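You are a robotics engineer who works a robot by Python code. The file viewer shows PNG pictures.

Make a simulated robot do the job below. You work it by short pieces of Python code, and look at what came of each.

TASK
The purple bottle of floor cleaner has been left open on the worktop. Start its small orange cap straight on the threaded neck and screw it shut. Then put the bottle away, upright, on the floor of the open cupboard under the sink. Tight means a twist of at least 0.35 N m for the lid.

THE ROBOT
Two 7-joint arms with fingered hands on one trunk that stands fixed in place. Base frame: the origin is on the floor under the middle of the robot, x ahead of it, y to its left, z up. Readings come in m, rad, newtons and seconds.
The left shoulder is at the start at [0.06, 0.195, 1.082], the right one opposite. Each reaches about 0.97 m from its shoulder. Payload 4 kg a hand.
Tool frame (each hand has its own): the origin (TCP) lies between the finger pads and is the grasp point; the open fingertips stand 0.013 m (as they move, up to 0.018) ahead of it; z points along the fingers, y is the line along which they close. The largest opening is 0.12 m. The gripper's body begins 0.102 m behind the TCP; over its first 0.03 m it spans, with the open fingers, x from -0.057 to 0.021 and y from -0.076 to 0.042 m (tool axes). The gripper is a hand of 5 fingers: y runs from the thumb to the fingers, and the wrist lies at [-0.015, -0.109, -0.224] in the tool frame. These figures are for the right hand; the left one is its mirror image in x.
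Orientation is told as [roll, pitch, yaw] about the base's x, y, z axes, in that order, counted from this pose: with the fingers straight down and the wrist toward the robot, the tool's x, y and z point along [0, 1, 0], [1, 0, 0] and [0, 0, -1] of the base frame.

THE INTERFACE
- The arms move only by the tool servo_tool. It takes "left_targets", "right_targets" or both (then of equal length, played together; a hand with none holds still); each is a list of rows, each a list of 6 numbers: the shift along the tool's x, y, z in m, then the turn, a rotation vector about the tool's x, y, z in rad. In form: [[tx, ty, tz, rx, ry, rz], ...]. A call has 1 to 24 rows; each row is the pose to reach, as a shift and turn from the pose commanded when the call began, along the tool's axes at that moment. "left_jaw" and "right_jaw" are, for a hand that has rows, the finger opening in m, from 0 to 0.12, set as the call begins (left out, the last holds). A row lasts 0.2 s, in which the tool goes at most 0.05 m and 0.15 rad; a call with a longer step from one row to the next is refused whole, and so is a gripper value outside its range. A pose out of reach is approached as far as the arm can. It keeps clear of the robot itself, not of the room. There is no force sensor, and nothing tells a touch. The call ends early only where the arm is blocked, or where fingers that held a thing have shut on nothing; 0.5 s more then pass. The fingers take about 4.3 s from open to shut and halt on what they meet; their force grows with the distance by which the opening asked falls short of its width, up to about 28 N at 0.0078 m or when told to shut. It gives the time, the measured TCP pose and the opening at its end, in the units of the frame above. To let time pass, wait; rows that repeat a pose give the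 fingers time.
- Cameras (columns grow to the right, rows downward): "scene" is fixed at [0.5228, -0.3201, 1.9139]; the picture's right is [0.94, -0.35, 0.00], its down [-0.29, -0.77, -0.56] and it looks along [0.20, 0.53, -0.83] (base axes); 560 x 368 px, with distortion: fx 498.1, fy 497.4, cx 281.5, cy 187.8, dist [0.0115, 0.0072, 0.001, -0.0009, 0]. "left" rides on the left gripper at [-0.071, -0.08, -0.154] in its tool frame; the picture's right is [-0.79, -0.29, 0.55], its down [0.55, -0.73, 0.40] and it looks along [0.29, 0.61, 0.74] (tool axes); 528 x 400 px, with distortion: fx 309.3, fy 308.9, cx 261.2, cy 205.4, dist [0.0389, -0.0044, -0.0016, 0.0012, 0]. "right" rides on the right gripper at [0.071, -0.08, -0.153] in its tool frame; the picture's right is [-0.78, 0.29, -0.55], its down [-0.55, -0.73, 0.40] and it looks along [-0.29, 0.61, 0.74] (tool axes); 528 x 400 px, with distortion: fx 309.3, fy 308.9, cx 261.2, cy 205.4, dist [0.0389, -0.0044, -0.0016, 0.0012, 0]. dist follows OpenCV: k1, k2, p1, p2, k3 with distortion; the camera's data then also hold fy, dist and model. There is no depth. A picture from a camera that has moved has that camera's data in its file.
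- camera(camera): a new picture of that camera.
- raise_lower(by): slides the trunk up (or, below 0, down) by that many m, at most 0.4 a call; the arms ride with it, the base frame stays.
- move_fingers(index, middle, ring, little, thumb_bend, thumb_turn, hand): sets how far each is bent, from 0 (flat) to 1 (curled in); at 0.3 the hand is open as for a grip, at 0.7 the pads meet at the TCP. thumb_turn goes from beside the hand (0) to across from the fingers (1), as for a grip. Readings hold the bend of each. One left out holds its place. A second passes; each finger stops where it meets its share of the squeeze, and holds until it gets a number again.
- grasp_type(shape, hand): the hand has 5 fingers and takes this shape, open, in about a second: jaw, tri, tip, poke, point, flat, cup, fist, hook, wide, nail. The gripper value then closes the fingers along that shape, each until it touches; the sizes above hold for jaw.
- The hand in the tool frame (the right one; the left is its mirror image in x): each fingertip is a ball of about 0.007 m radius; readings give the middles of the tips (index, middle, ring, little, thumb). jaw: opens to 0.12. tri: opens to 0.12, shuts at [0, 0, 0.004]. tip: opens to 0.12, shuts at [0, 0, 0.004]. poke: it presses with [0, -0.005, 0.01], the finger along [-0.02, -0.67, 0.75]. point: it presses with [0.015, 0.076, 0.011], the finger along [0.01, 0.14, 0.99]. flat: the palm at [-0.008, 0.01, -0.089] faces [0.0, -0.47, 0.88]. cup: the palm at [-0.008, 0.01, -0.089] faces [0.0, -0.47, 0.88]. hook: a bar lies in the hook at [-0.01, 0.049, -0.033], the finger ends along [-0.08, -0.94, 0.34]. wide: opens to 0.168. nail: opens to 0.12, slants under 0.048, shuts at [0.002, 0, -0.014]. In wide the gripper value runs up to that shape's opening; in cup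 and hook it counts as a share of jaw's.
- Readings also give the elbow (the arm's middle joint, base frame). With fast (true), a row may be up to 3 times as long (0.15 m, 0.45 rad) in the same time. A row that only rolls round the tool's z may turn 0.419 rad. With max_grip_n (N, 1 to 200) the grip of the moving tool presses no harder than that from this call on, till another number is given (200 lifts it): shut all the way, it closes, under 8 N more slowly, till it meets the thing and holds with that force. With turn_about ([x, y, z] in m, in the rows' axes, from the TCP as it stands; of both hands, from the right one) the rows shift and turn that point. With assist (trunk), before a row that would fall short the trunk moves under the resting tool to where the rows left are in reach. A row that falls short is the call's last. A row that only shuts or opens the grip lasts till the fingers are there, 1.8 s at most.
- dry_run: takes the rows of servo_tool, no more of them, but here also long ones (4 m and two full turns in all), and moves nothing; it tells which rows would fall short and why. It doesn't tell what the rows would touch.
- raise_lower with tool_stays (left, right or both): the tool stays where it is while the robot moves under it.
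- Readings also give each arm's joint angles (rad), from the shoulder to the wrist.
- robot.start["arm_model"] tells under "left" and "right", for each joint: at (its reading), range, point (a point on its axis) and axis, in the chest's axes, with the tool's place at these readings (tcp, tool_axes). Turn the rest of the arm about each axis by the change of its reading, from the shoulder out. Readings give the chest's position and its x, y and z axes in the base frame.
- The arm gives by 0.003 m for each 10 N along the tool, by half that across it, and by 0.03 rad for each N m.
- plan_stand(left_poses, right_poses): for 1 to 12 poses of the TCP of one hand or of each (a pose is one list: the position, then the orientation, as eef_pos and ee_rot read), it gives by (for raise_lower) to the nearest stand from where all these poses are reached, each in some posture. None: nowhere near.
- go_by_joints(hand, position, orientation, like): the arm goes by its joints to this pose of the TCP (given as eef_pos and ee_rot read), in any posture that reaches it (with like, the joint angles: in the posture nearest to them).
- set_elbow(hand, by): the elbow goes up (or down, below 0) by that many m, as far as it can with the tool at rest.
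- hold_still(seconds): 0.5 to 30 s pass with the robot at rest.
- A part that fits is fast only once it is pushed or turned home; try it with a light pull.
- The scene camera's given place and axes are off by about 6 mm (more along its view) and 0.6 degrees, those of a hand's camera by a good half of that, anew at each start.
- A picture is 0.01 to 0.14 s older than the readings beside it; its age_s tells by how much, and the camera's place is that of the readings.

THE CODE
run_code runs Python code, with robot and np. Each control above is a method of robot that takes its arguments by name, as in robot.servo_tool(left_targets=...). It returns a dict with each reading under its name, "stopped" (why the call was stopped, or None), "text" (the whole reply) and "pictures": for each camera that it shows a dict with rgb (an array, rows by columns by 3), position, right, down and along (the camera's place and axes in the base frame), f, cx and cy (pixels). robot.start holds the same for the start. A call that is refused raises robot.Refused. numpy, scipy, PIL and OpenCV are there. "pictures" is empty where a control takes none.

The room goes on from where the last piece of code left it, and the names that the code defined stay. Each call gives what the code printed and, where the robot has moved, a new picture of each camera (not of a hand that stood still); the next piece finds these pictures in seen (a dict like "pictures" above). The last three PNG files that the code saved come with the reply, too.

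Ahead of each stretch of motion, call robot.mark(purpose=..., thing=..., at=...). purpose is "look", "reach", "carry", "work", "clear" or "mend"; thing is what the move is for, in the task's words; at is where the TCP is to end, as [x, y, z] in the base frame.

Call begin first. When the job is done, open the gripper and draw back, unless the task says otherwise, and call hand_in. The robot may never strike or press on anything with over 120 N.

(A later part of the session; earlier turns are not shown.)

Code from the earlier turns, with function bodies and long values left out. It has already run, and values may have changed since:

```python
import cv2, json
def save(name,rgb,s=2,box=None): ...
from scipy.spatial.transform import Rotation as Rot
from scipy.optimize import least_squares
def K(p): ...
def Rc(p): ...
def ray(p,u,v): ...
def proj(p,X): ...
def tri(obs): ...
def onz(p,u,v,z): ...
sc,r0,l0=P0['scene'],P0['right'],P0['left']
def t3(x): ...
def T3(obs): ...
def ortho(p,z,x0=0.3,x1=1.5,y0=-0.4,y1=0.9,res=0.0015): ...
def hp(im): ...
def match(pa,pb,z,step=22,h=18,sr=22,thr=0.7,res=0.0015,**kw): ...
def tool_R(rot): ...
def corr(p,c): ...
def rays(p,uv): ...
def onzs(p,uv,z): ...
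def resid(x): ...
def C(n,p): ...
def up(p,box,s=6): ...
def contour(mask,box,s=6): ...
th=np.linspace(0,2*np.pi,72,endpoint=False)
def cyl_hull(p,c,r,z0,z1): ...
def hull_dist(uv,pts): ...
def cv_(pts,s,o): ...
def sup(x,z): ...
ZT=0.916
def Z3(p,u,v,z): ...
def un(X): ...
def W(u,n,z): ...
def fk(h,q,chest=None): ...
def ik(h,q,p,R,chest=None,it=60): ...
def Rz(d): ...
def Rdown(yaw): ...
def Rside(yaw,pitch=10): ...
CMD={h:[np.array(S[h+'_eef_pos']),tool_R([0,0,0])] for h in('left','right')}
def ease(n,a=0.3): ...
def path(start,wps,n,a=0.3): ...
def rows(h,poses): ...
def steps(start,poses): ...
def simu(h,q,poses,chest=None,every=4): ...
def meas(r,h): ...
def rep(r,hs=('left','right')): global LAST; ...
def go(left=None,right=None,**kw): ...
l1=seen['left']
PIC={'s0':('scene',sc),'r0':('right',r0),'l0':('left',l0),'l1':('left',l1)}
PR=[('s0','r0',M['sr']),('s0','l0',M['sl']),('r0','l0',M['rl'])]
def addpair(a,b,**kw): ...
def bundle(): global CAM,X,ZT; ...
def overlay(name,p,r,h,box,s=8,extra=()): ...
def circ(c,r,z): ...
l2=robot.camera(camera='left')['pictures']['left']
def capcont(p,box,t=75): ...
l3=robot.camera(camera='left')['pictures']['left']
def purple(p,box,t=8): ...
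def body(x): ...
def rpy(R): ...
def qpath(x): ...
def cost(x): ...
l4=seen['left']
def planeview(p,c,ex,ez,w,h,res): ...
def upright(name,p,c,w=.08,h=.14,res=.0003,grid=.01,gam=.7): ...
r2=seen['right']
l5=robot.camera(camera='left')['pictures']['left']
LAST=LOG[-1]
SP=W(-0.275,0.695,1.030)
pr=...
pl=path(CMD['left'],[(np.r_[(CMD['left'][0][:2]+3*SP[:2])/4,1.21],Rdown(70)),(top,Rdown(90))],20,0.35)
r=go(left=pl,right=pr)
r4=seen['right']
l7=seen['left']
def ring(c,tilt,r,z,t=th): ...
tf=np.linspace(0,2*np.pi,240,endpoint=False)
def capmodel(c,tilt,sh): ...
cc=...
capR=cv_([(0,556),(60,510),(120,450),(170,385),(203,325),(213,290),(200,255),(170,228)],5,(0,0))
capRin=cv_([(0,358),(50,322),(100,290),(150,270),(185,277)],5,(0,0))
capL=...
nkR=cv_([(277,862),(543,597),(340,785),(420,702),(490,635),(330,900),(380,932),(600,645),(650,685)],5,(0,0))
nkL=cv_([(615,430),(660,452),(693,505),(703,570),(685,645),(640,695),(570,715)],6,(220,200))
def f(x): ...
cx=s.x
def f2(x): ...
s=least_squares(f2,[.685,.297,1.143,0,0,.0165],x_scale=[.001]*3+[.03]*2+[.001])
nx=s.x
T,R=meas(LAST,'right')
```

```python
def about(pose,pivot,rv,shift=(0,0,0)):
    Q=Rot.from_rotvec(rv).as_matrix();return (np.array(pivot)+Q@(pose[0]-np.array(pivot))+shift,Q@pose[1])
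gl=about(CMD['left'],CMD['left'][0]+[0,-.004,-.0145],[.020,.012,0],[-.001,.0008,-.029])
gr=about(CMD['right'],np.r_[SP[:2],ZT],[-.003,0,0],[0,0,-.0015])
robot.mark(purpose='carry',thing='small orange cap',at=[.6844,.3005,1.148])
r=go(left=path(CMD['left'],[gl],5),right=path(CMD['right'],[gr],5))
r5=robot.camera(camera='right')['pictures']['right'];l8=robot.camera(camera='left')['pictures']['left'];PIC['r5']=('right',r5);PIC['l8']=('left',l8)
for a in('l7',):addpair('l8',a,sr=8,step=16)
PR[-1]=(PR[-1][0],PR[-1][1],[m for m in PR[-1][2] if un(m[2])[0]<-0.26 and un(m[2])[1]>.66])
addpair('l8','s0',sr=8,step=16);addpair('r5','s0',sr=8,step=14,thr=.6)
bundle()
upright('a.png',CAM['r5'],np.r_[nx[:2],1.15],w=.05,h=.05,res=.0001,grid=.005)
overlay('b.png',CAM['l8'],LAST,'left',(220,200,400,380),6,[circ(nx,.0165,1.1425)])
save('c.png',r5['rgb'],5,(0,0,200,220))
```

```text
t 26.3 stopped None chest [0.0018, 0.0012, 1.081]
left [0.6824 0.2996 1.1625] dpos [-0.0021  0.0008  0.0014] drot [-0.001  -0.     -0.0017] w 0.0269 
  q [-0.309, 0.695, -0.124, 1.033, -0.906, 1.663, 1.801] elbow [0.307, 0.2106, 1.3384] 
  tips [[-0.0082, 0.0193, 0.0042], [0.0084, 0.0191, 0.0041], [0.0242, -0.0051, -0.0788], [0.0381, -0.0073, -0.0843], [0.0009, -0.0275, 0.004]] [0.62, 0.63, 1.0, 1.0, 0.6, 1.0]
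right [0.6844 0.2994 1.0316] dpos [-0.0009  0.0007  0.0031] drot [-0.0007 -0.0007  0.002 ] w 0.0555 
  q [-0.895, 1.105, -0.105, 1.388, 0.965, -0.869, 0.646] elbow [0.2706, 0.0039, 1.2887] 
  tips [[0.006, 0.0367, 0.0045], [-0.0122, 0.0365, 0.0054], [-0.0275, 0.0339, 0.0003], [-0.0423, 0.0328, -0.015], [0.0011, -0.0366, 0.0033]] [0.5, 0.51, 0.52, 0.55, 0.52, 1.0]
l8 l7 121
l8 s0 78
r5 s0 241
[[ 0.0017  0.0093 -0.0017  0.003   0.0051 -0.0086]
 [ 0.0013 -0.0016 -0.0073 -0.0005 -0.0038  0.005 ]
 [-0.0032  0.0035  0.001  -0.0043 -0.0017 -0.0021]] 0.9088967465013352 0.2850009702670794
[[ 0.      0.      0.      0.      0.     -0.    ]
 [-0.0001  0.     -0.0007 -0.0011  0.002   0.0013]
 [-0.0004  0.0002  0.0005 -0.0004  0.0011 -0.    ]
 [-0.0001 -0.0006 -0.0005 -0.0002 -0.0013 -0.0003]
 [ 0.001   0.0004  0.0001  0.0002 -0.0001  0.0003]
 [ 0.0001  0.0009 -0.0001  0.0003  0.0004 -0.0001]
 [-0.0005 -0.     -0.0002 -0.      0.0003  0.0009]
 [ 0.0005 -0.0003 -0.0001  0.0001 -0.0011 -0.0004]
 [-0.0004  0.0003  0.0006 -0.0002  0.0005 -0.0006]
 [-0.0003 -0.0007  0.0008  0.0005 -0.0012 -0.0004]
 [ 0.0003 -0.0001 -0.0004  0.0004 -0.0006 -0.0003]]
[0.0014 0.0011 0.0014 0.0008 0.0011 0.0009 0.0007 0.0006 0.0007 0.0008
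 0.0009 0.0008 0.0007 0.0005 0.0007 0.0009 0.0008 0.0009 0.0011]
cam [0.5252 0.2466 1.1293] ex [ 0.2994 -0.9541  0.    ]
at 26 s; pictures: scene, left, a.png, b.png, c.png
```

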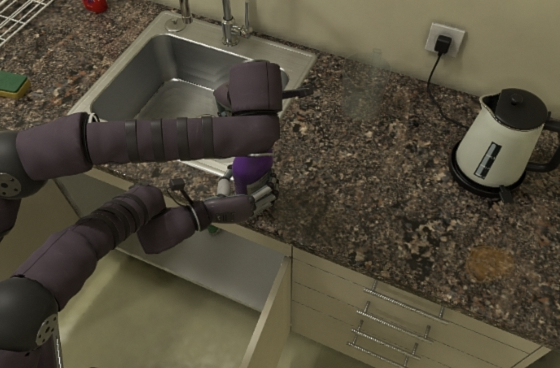

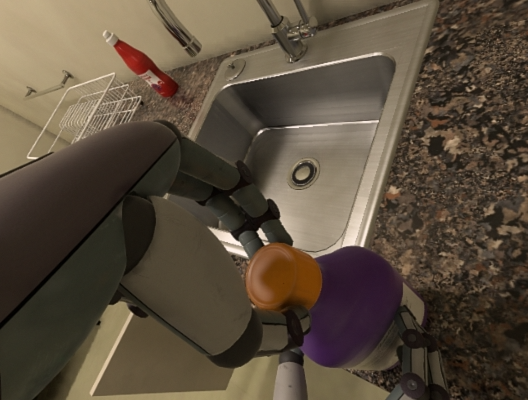

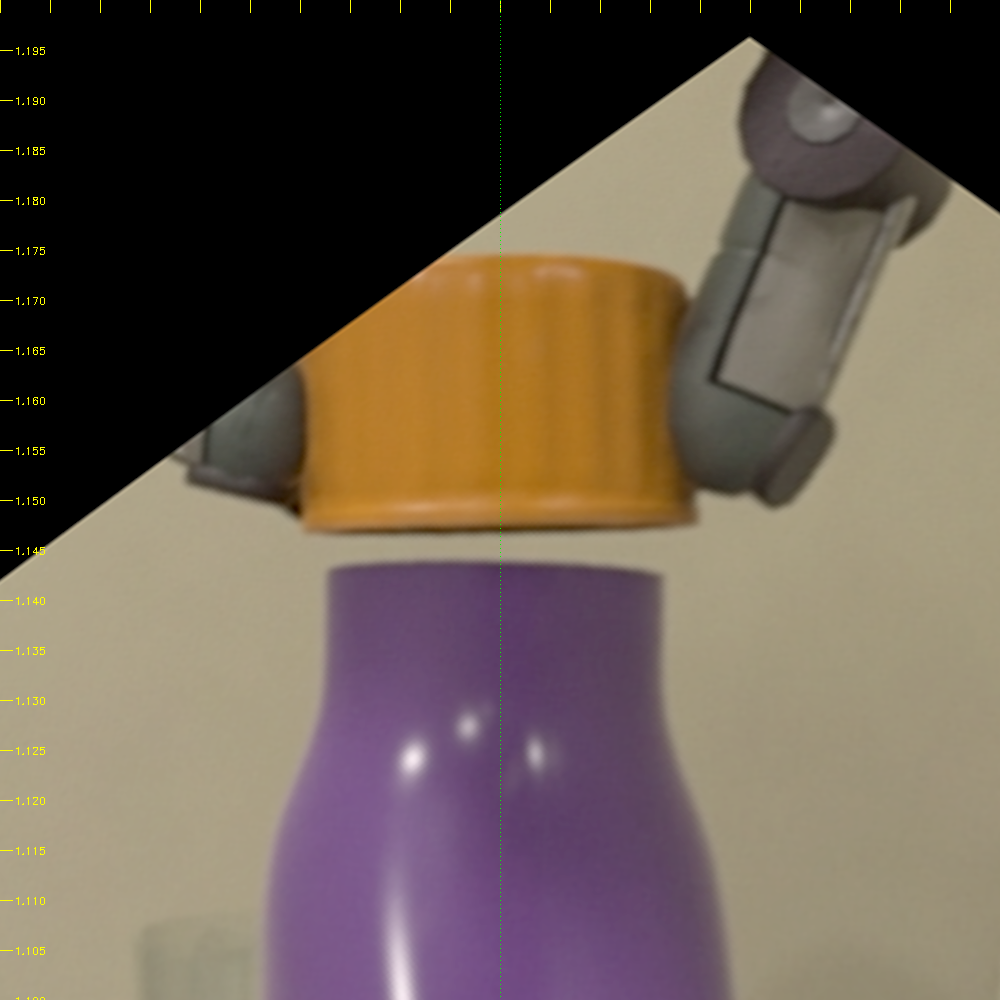

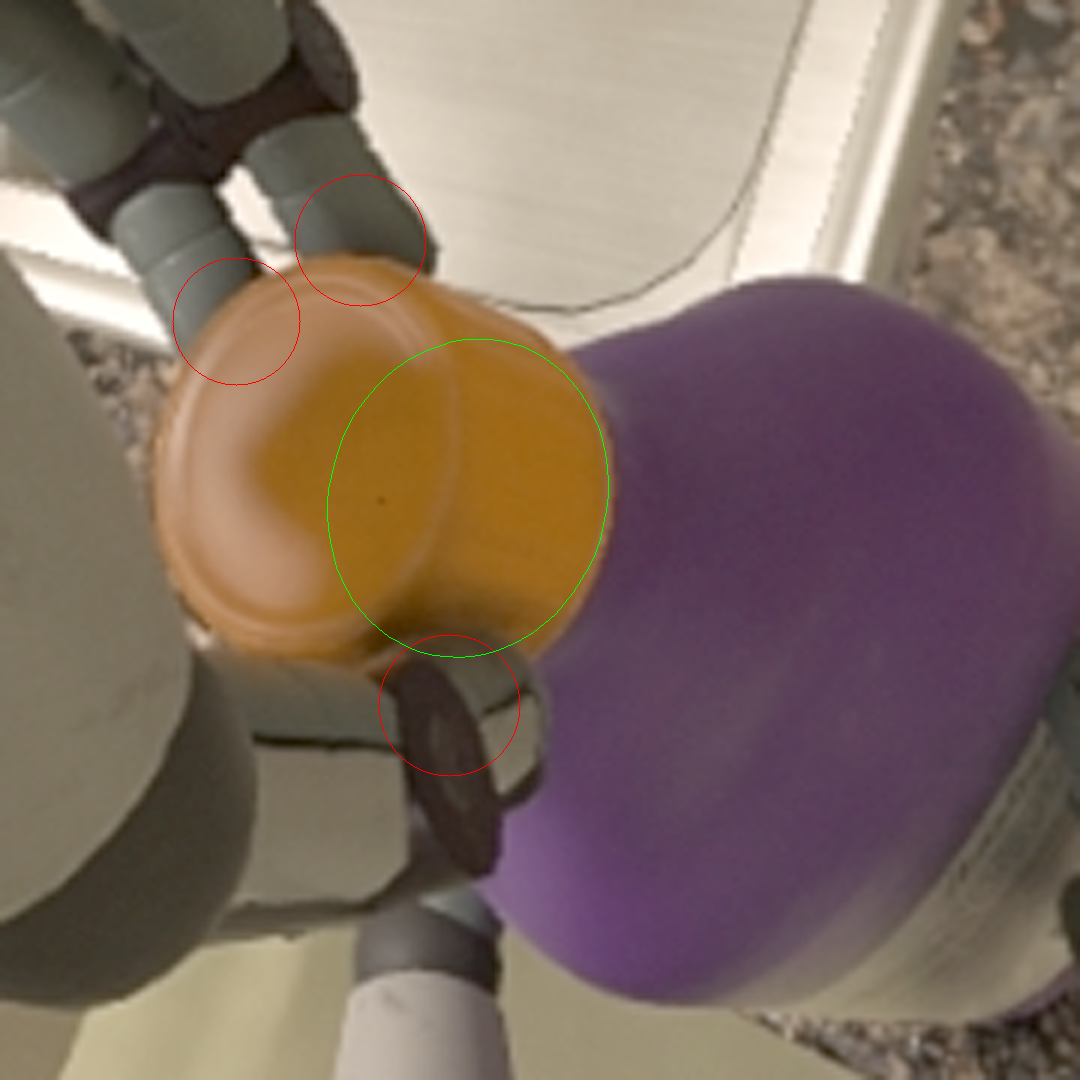

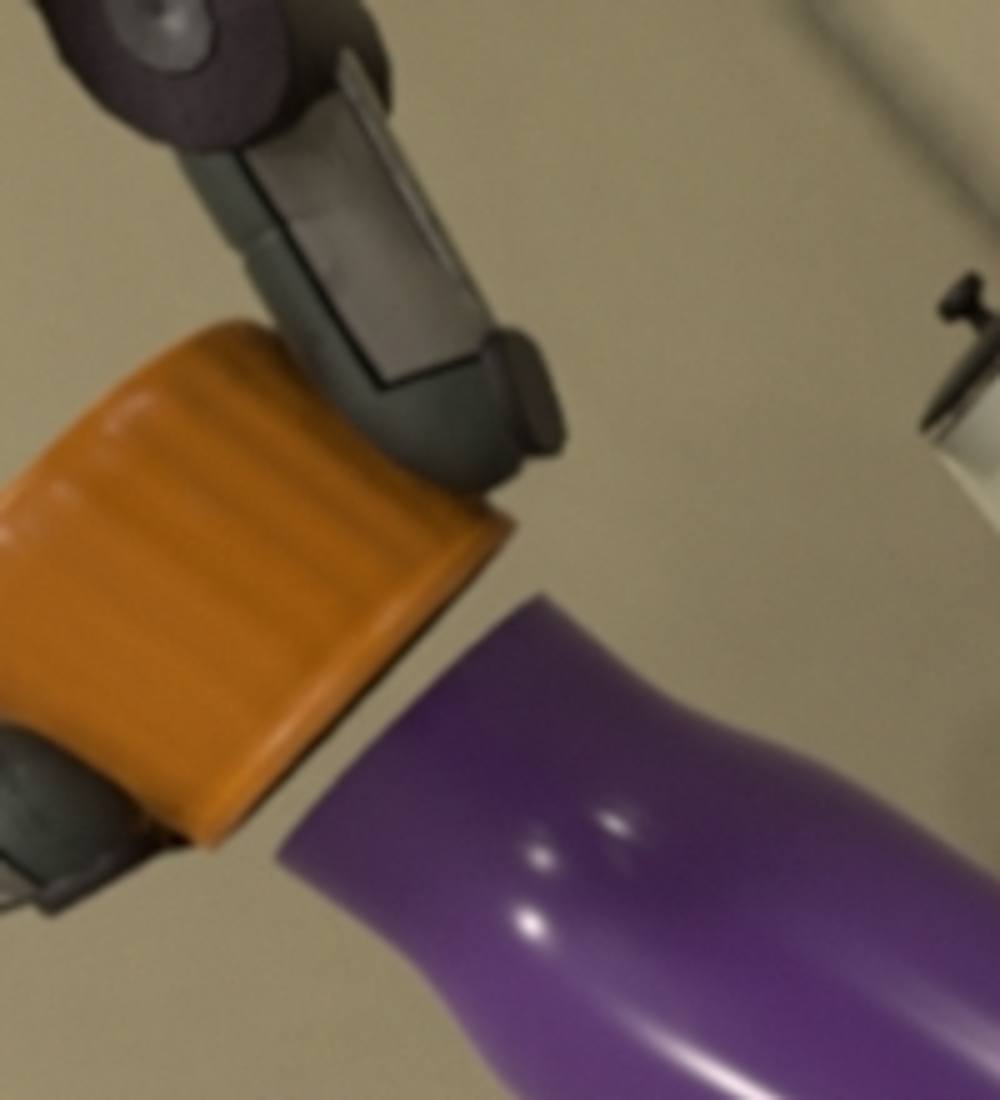

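```python
ims=[(255*(np.clip(up(p,(235,230,335,325),5),0,255)/255)**.7).astype('u1') for p in (l3,l4,l5,l7,l8,robot.camera(camera='left')['pictures']['left'])]
save('a.png',np.concatenate([np.concatenate(ims[:3],1),np.concatenate(ims[3:],1)],0),1)
capR=cv_([(0,492),(60,432),(130,372),(200,327),(240,319),(275,333),(516,523),(460,595),(380,682),(290,772),(215,848)],5,(0,0))
capL=cv_([(153,470),(170,385),(220,310),(290,262),(350,254),(420,272),(480,300),(540,330),(585,378),(615,470),(604,560),(560,635),(170,570),(210,625),(270,657)],6,(220,200))
def f(x):
    sh=x[8:11];o=[hull_dist(proj(p,capmodel(x[5:8],(0,0),sh)),c)*.1 for p,c in cc];m=capmodel(x[:3],x[3:5],sh)
    return np.concatenate(o+[hull_dist(proj(CAM['r5'],m),capR),hull_dist(proj(CAM['l8'],m),capL)])
s=least_squares(f,[.685,.296,1.148,0,0,.846,.264,.909,.0195,.019,.024],x_scale=[.001]*3+[.03]*2+[.001]*6);print('cap',s.x,s.fun[-26:],np.sqrt(np.diag(np.linalg.inv(s.jac.T@s.jac)))[:5]*.3);cx=s.x;SH=cx[8:11]
s=least_squares(f2,[.685,.297,1.143,0,0,.0165],x_scale=[.001]*3+[.03]*2+[.001]);print('neck',s.x);nx=s.x
```

```text
cap [ 0.6833  0.2959  1.147  -0.0018 -0.0704  0.8467  0.2661  0.9089  0.0204
  0.0191  0.0237] [ 0.1097 -0.1658 -0.0217  0.5937 -0.4959 -0.9678 -0.1556  0.2265 -0.0543
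 -0.6423  0.047  -0.0564  0.2149 -0.0873  0.2214  0.0903  0.3214 -0.5378
 -0.5263 -0.0132  0.7129  0.8902  0.3381  0.2217  0.3078  0.0131] [0.0001 0.0001 0.0001 0.004  0.0062]
neck [0.6841 0.2965 1.1427 0.027  0.0088 0.0168]
at 26 s; pictures: a.png
```

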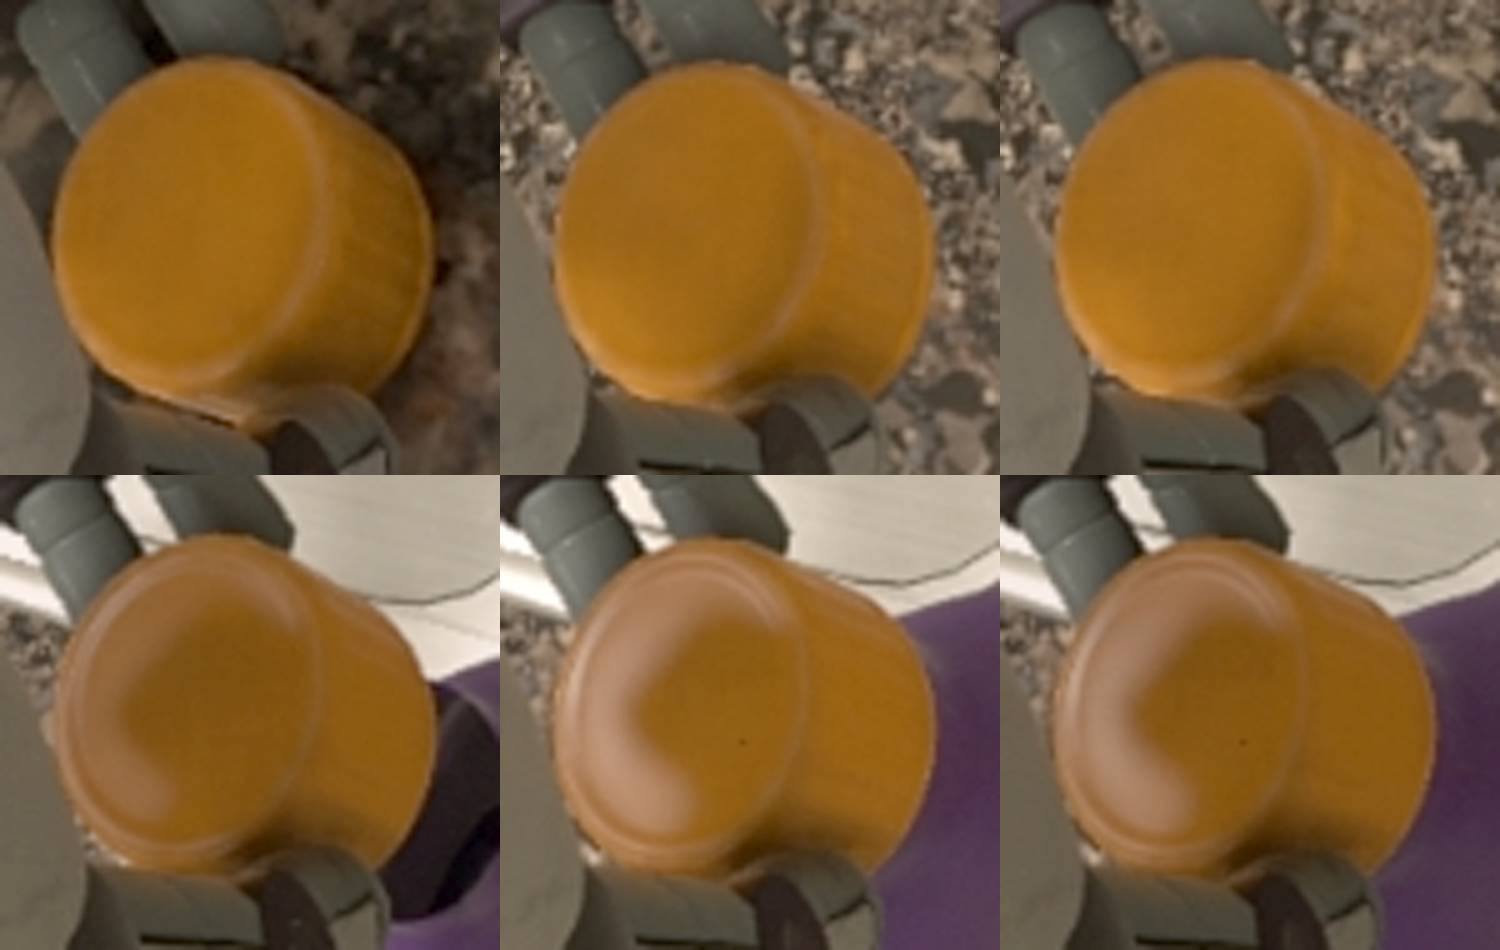

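```python
def snap():
    return robot.camera(camera='right')['pictures']['right'],robot.camera(camera='left')['pictures']['left']
def look(c=None):
    global rr,ll
    rr,ll=snap();HIST.append((rr,ll,LAST))
    p=dict(CAM['r5']);p['rgb']=rr['rgb']
    upright('a.png',p,np.r_[nx[:2],1.15],w=.05,h=.04,res=.0001,grid=.005)
    save('b.png',(255*(np.clip(up(ll,(220,200,400,380),6),0,255)/255)**.65).astype('u1'),1)
HIST=[(r5,l8,LAST)]
gl=(CMD['left'][0]+[.0018,.0005,0],CMD['left'][1])
r=go(left=path(CMD['left'],[gl],2));look()
```

```text
t 27.1 stopped None chest [0.0019, 0.0012, 1.0811]
left [0.6835 0.3    1.1634] dpos [-0.0028  0.0007  0.0023] drot [-0.001  -0.     -0.0017] w 0.0269 
  q [-0.305, 0.702, -0.124, 1.023, -0.906, 1.665, 1.794] elbow [0.3057, 0.2133, 1.3349] 
  tips [[-0.0081, 0.0181, 0.0032], [0.0084, 0.0191, 0.0041], [0.0242, -0.0051, -0.0788], [0.0381, -0.0073, -0.0843], [0.0009, -0.0275, 0.004]] [0.62, 0.63, 1.0, 1.0, 0.6, 1.0]
cam [0.5252 0.2466 1.1293] ex [ 0.2997 -0.954   0.    ]
at 27 s; pictures: scene, a.png, b.png
```

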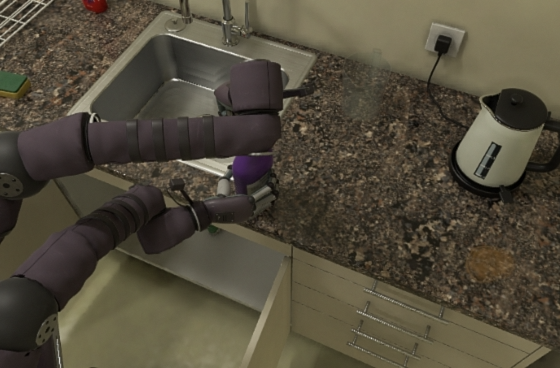

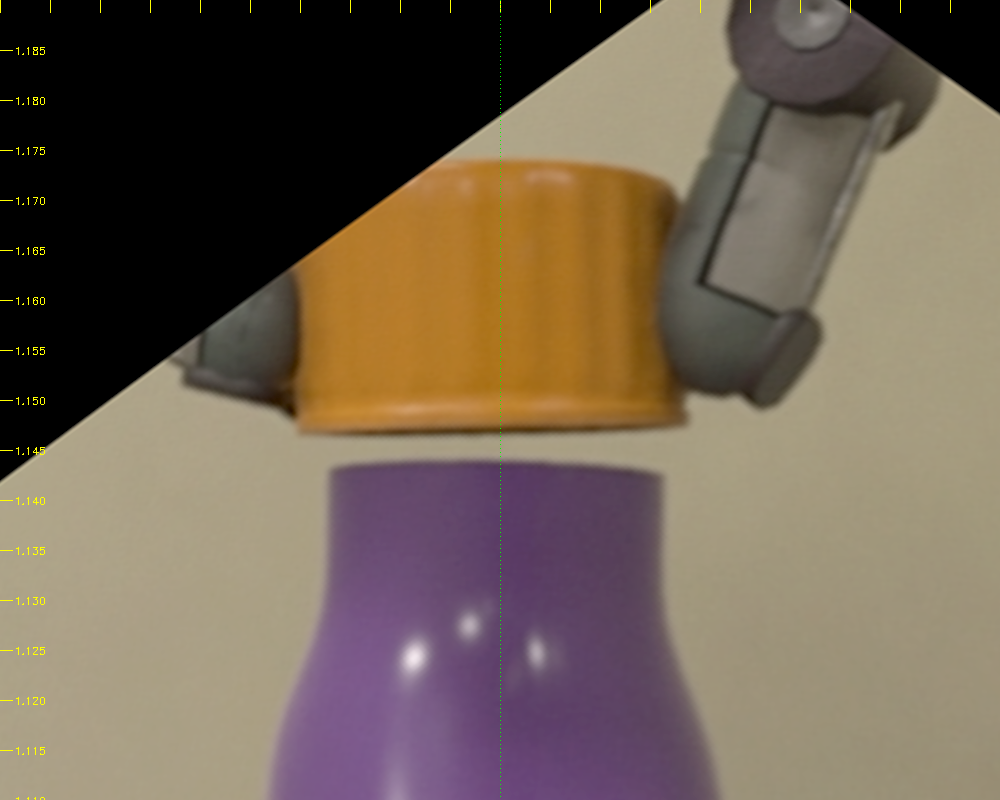

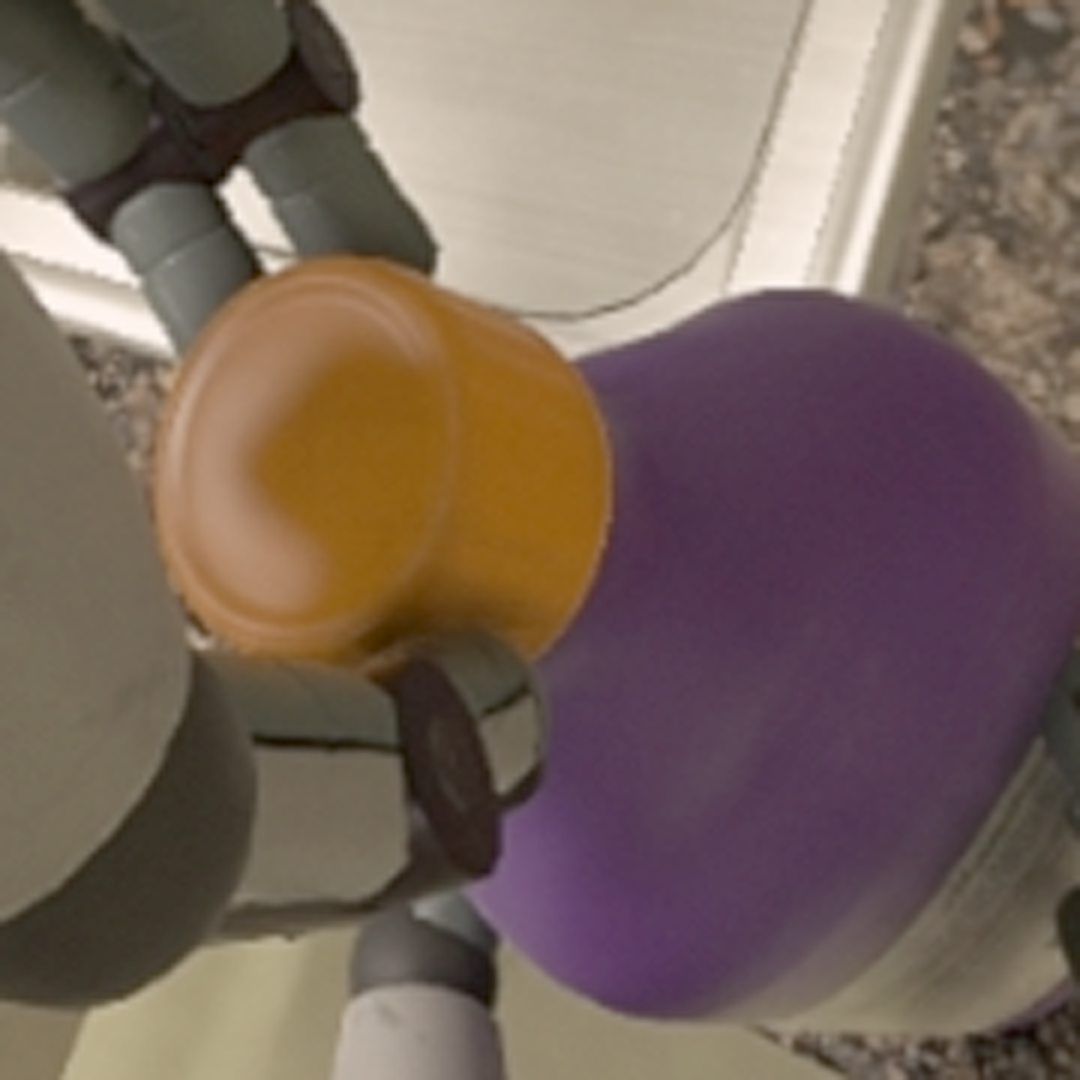

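```python
def capfit(rr,ll,verbose=True):
    p=dict(CAM['r5']);p['rgb']=rr['rgb']
    box=(0,30,150,210);im=cv2.GaussianBlur(up(p,box),(0,0),2);v=(im[...,0]-im[...,2])/(im.sum(2)+30)
    c=contour(v>0.30,box)[::4]
    # keep only edge points that border on the wall
    keep=[];cen=c.mean(0)
    for q in c:
        o=q+3.5*(q-cen)/np.linalg.norm(q-cen)
        if q[0]<1 or o[0]<0: keep.append(False);continue
        px=rr['rgb'][int(round(o[1])),int(round(o[0]))].astype(float);keep.append(px[1]>110 and px[2]>70)
    c=c[np.array(keep)]
    s=least_squares(lambda x:hull_dist(proj(p,capmodel(x[:3],x[3:5],[.0198,.0191,.0237])),c),cx[:5],x_scale=[.001]*3+[.03]*2,loss='soft_l1',f_scale=.5)
    print('cap (right cam only)',s.x,len(c),s.fun.std());return s.x
capfit(r5,l8);capfit(rr,ll)
piv=CMD['left'][0]+CMD['left'][1]@[-.0005,-.004,.015]
gl=about(CMD['left'],piv,[.018,.075,0],[-.0003,-.0003,0])
r=go(left=path(CMD['left'],[gl],3));look();capfit(rr,ll)
```

```text
cap (right cam only) [ 0.6817  0.2971  1.1474  0.0352 -0.1502] 193 0.6490062801234264
cap (right cam only) [ 0.6833  0.2985  1.1476  0.0361 -0.1505] 191 0.6753224024753439
t 28.2 stopped None chest [0.0018, 0.0011, 1.0811]
left [0.6846 0.3006 1.1624] dpos [-0.0025  0.0018  0.0013] drot [ 0.0031 -0.0011 -0.0015] w 0.0266 
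  q [-0.293, 0.787, -0.12, 0.887, -0.92, 1.756, 1.707] elbow [0.3263, 0.1996, 1.3187] 
  tips [[-0.0081, 0.0181, 0.0032], [0.0082, 0.0172, 0.0053], [0.0242, -0.0051, -0.0788], [0.0381, -0.0073, -0.0843], [0.0009, -0.0275, 0.004]] [0.62, 0.63, 1.0, 1.0, 0.6, 1.0]
cam [0.5252 0.2466 1.1293] ex [ 0.2997 -0.954   0.    ]
cap (right cam only) [ 0.6878  0.2986  1.148   0.0254 -0.0097] 170 0.3784446434428783
at 28 s; pictures: scene, left, a.png, b.png
```

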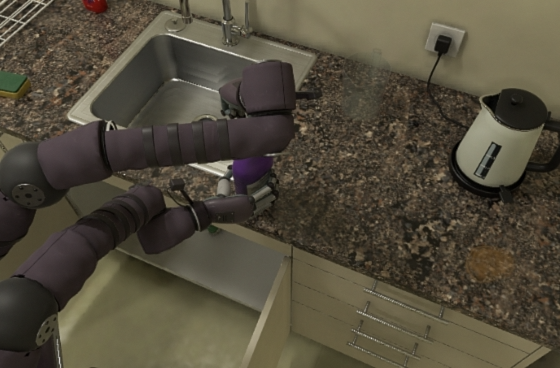

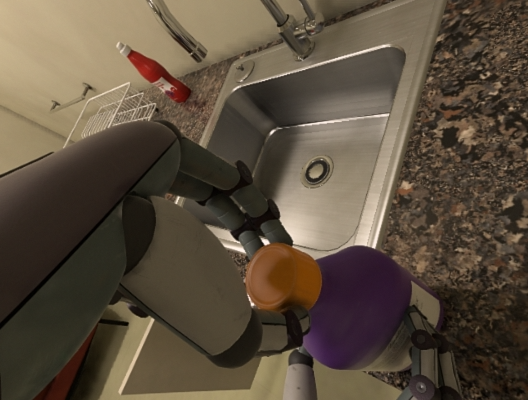

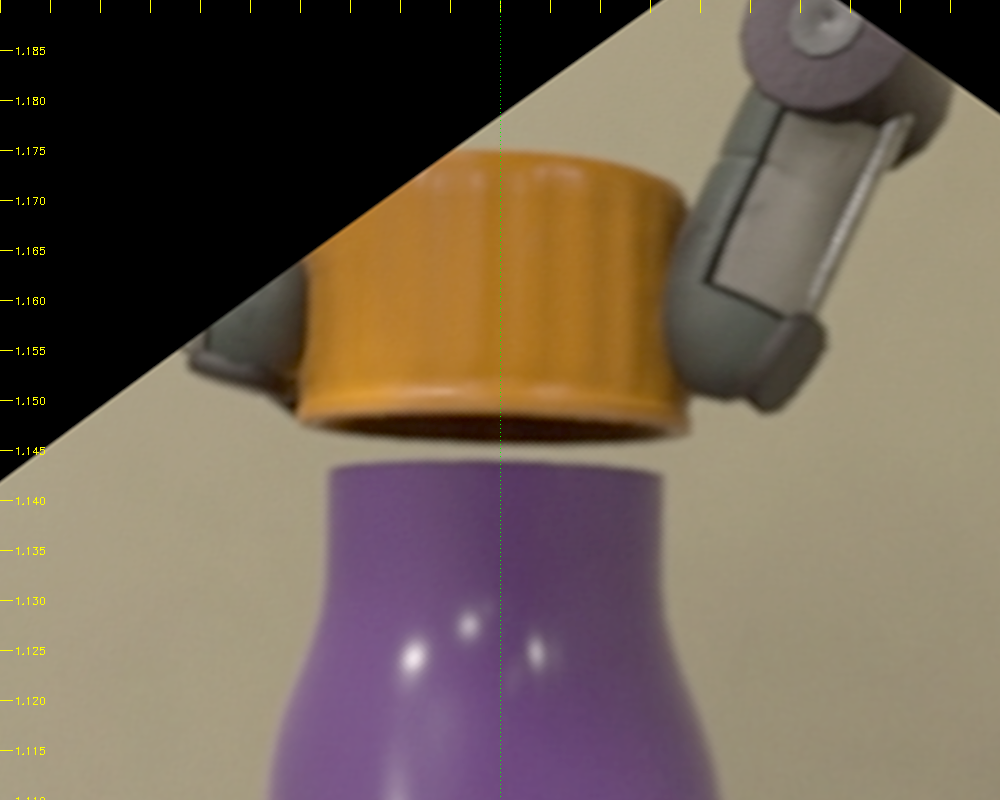

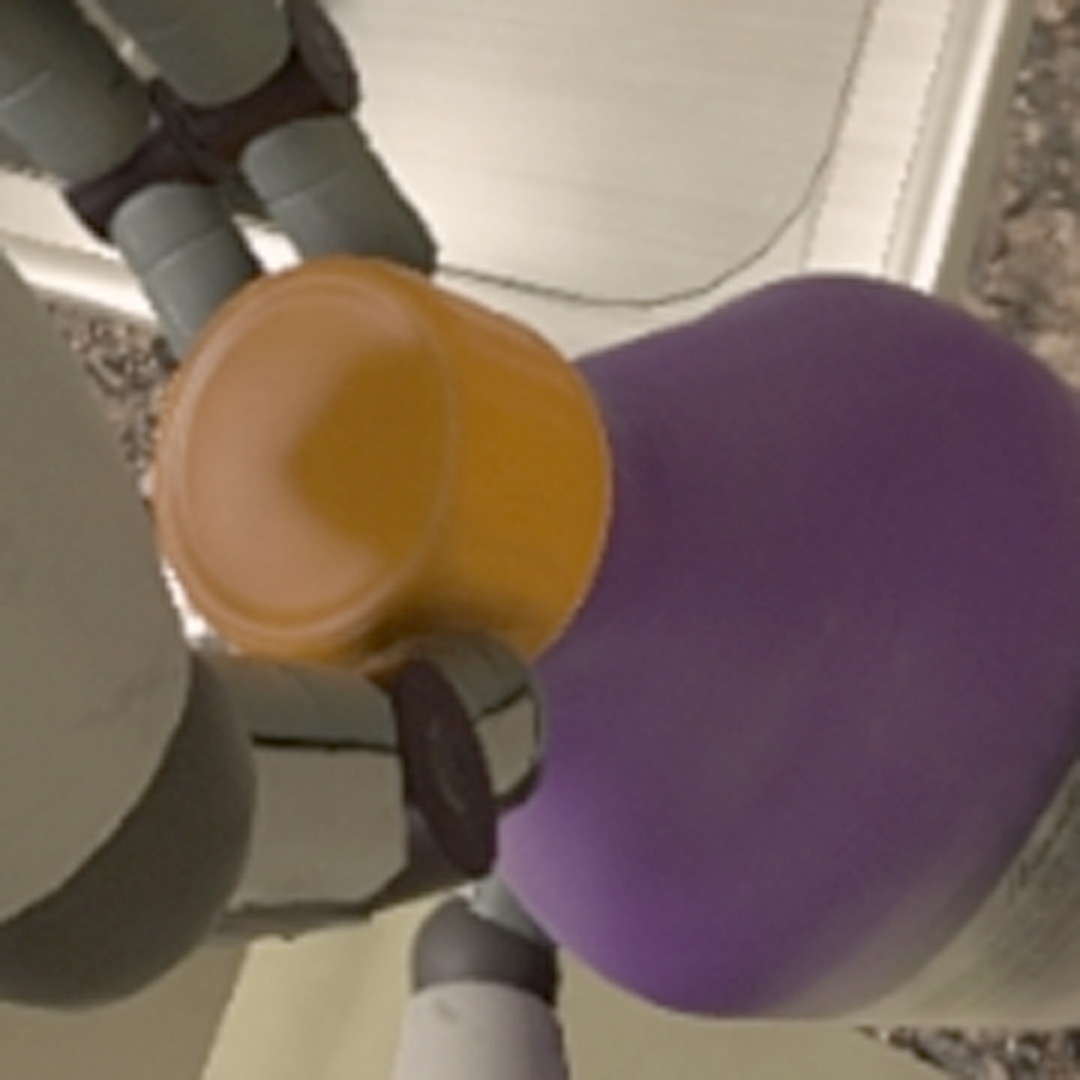

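```python
piv=CMD['left'][0]+CMD['left'][1]@[-.0005,-.004,.015]
gl=about(CMD['left'],piv,[-.010,.008,0],[0,0,-.006])
r=go(left=path(CMD['left'],[gl],3));look()
```

```text
t 29.4 stopped None chest [0.0018, 0.0011, 1.0811]
left [0.6853 0.3009 1.1562] dpos [-0.0019  0.002   0.0011] drot [ 0.0021 -0.002  -0.0013] w 0.0259 
  q [-0.288, 0.789, -0.119, 0.894, -0.911, 1.749, 1.709] elbow [0.3223, 0.2027, 1.3167] 
  tips [[-0.0088, 0.0185, 0.005], [0.0079, 0.0187, 0.0042], [0.0242, -0.0051, -0.0788], [0.0381, -0.0073, -0.0843], [0.0009, -0.0275, 0.004]] [0.62, 0.63, 1.0, 1.0, 0.6, 1.0]
cam [0.5252 0.2466 1.1293] ex [ 0.2997 -0.954   0.    ]
at 29 s; pictures: scene, left, a.png, b.png
```

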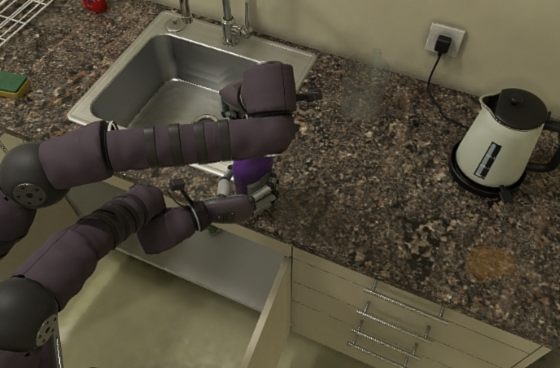

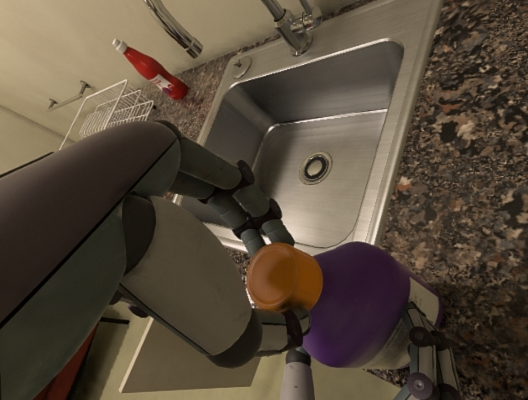

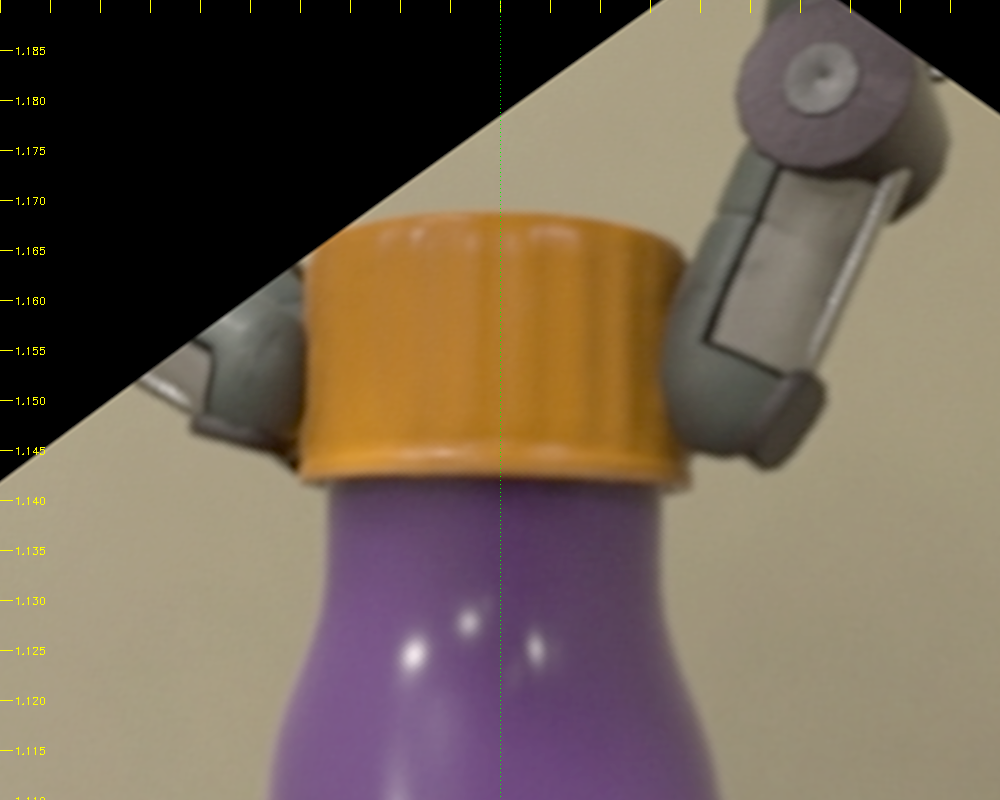

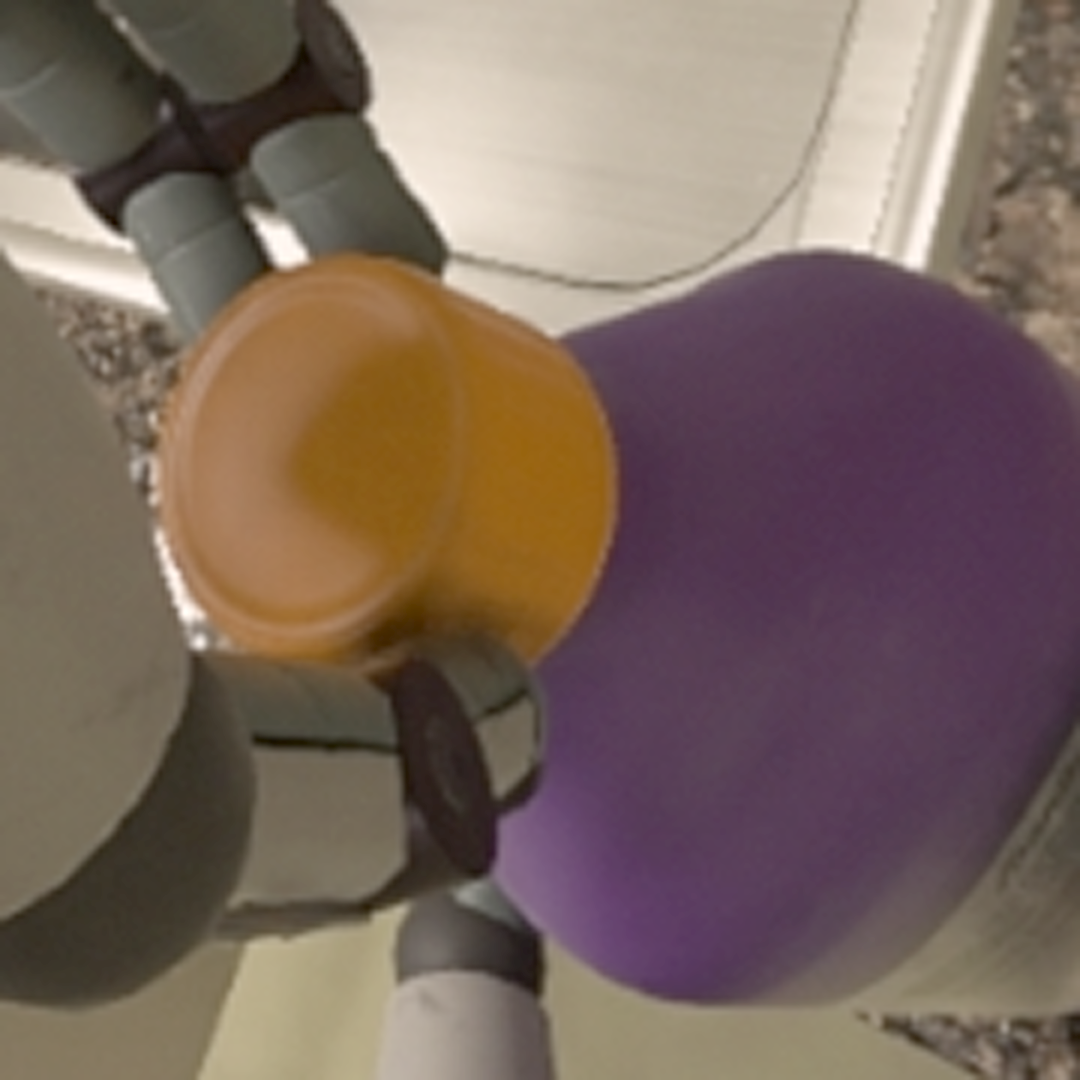

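```python
def capz(rr):
    p=dict(CAM['r5']);p['rgb']=rr['rgb'];c=np.r_[nx[:2],1.15];d=c-p['position'];d[2]=0;d/=np.linalg.norm(d);ex=np.array([d[1],-d[0],0])
    im=planeview(p,c,ex,np.array([0,0,1.]),.05,.04,.0001).astype('f4');v=cv2.GaussianBlur((im[...,0]-im[...,2])/(im.sum(2)+30),(0,0),2)
    out=[]
    for k in (400,500,600):
        i=np.where(v[:,k]>.3)[0]
        if len(i):out.append((round(1.19-i.min()*1e-4,4),round(1.19-i.max()*1e-4,4)))
    w=cv2.GaussianBlur(im[...,2]-im[...,1],(0,0),2);j=np.where(w[760]>0)[0]
    print('cap top/bottom',np.array(out).tolist(),'bottle edges',j.min(),j.max())
capz(rr)
gl=(CMD['left'][0]+[0,0,-.005],CMD['left'][1])
r=go(left=path(CMD['left'],[gl],3));look();capz(rr)
```

```text
cap top/bottom [[1.1681, 1.1428], [1.1687, 1.1424], [1.1678, 1.1426]] bottle edges 272 707
t 30.4 stopped None chest [0.0014, 0.001, 1.0812]
left [0.6837 0.3015 1.1544] dpos [-0.0035  0.0026  0.0043] drot [ 0.0031 -0.002  -0.0023] w 0.0256 
  q [-0.288, 0.784, -0.12, 0.908, -0.908, 1.742, 1.714] elbow [0.3261, 0.2018, 1.3142] 
  tips [[-0.0088, 0.0185, 0.005], [0.0079, 0.0178, 0.0031], [0.0242, -0.0051, -0.0788], [0.0381, -0.0073, -0.0843], [0.0007, -0.027, 0.0039]] [0.62, 0.63, 1.0, 1.0, 0.6, 1.0]
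cam [0.5252 0.2466 1.1293] ex [ 0.2997 -0.954   0.    ]
cap top/bottom [[1.1663, 1.1408], [1.1669, 1.1406], [1.1659, 1.1407]] bottle edges 269 702
at 30 s; pictures: scene, a.png, b.png
```

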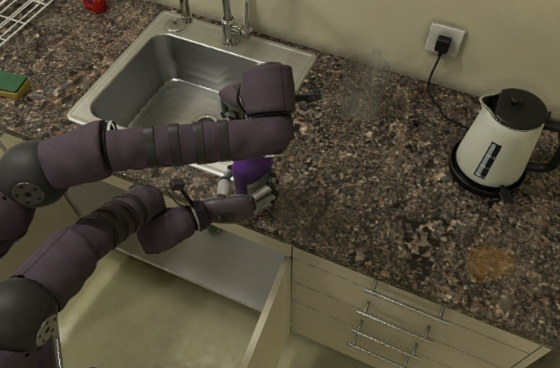

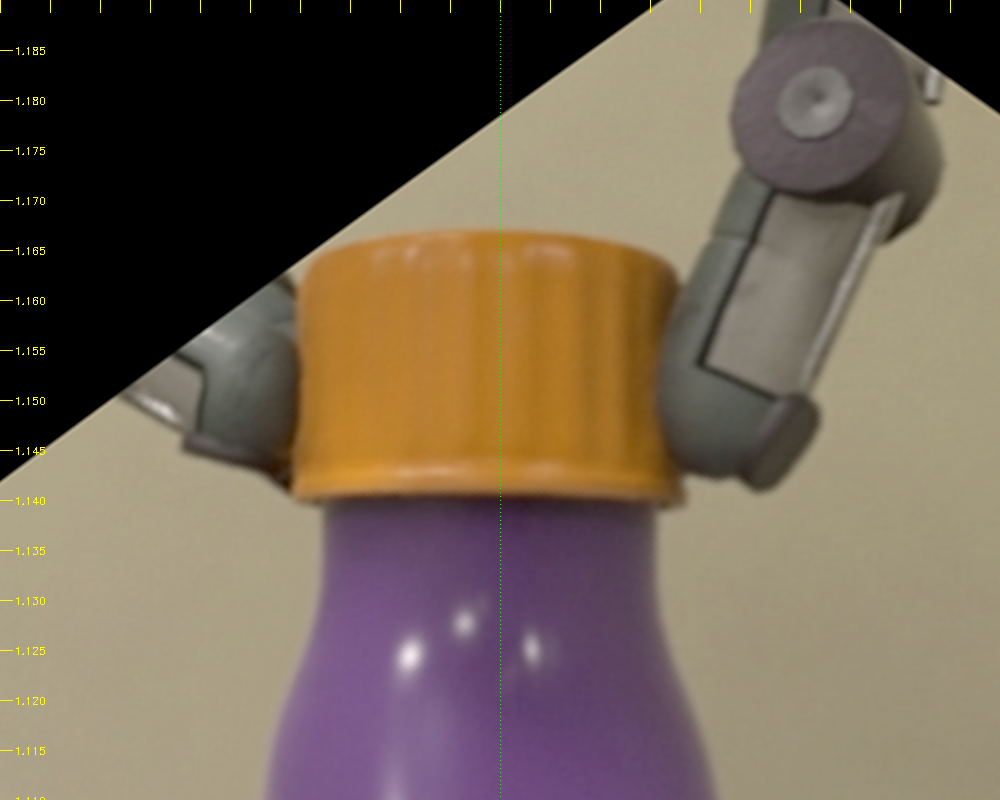

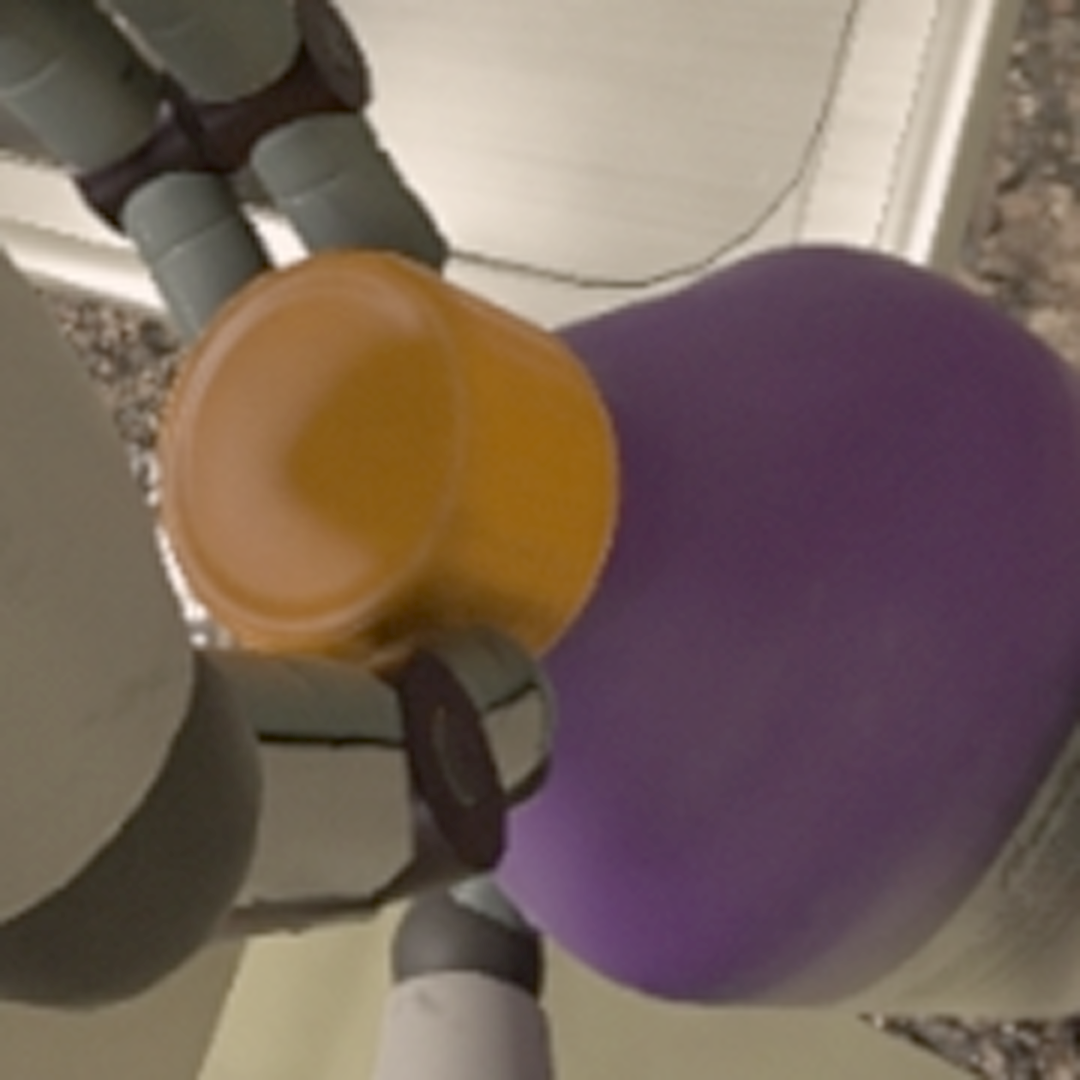

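```python
AX=Rot.from_rotvec([.012,.005,0]).apply([0,0,1.])
def turn(start,piv,deg,n,dz=0,a=0.2):
    return [about(start,piv,AX*np.radians(deg)*s_,[0,0,dz*s_]) for s_ in ease(n,a)]
PIV=CMD['left'][0]+CMD['left'][1]@[-.001,-.0045,.015];print(PIV)
pl=turn(CMD['left'],PIV,-152,22,-.0005);print(steps(CMD['left'],pl))
d=robot.dry_run(left_targets=rows('left',pl))['text'];print(d)
if 'short' not in d:
    robot.mark(purpose='work',thing='small orange cap',at=pl[-1][0].tolist())
    r=go(left=pl);rep(r,['right']);look();capz(rr)
```

```text
[0.6868 0.2948 1.1349]
(np.float64(0.000603591536578194), 0.14109478340059675)
every row is in reach
left fingertips at the last pose, as now bent (base frame): [[0.687, 0.272, 1.145], [0.702, 0.28, 1.148], [0.698, 0.305, 1.232], [0.709, 0.313, 1.238], [0.674, 0.316, 1.147]]
t 35.2 stopped None chest [0.0024, 0.0018, 1.082]
left [0.6855 0.2934 1.1528] dpos [-0.0031  0.0027  0.0033] drot [ 0.0005 -0.0074  0.0056] w 0.0256 
  q [0.374, 0.569, 0.654, 0.991, -0.197, 1.279, -1.03] elbow [0.2653, 0.3444, 1.3275] 
  tips [[-0.0088, 0.0185, 0.005], [0.0079, 0.0178, 0.0031], [0.0242, -0.0051, -0.0788], [0.0381, -0.0073, -0.0843], [0.0005, -0.0288, 0.0039]] [0.62, 0.63, 1.0, 1.0, 0.6, 1.0]
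t 35.2 stopped None chest [0.0024, 0.0018, 1.082]
right [0.684  0.2991 1.0315] dpos [-0.0013  0.0004  0.003 ] drot [ 0.0055  0.0031 -0.003 ] w 0.0552 
  q [-0.894, 1.101, -0.103, 1.389, 0.969, -0.867, 0.644] elbow [0.2727, 0.0015, 1.2865] 
  tips [[0.006, 0.0367, 0.0045], [-0.011, 0.0378, 0.0049], [-0.0287, 0.0346, 0.0003], [-0.0423, 0.0328, -0.015], [-0.0002, -0.0344, 0.0046]] [0.5, 0.5, 0.52, 0.55, 0.53, 1.0]
cam [0.5252 0.2466 1.1293] ex [ 0.2997 -0.954   0.    ]
cap top/bottom [[1.1647, 1.1389], [1.1652, 1.1385], [1.1644, 1.1388]] bottle edges 272 707
at 35 s; pictures: scene, left, a.png, b.png
```

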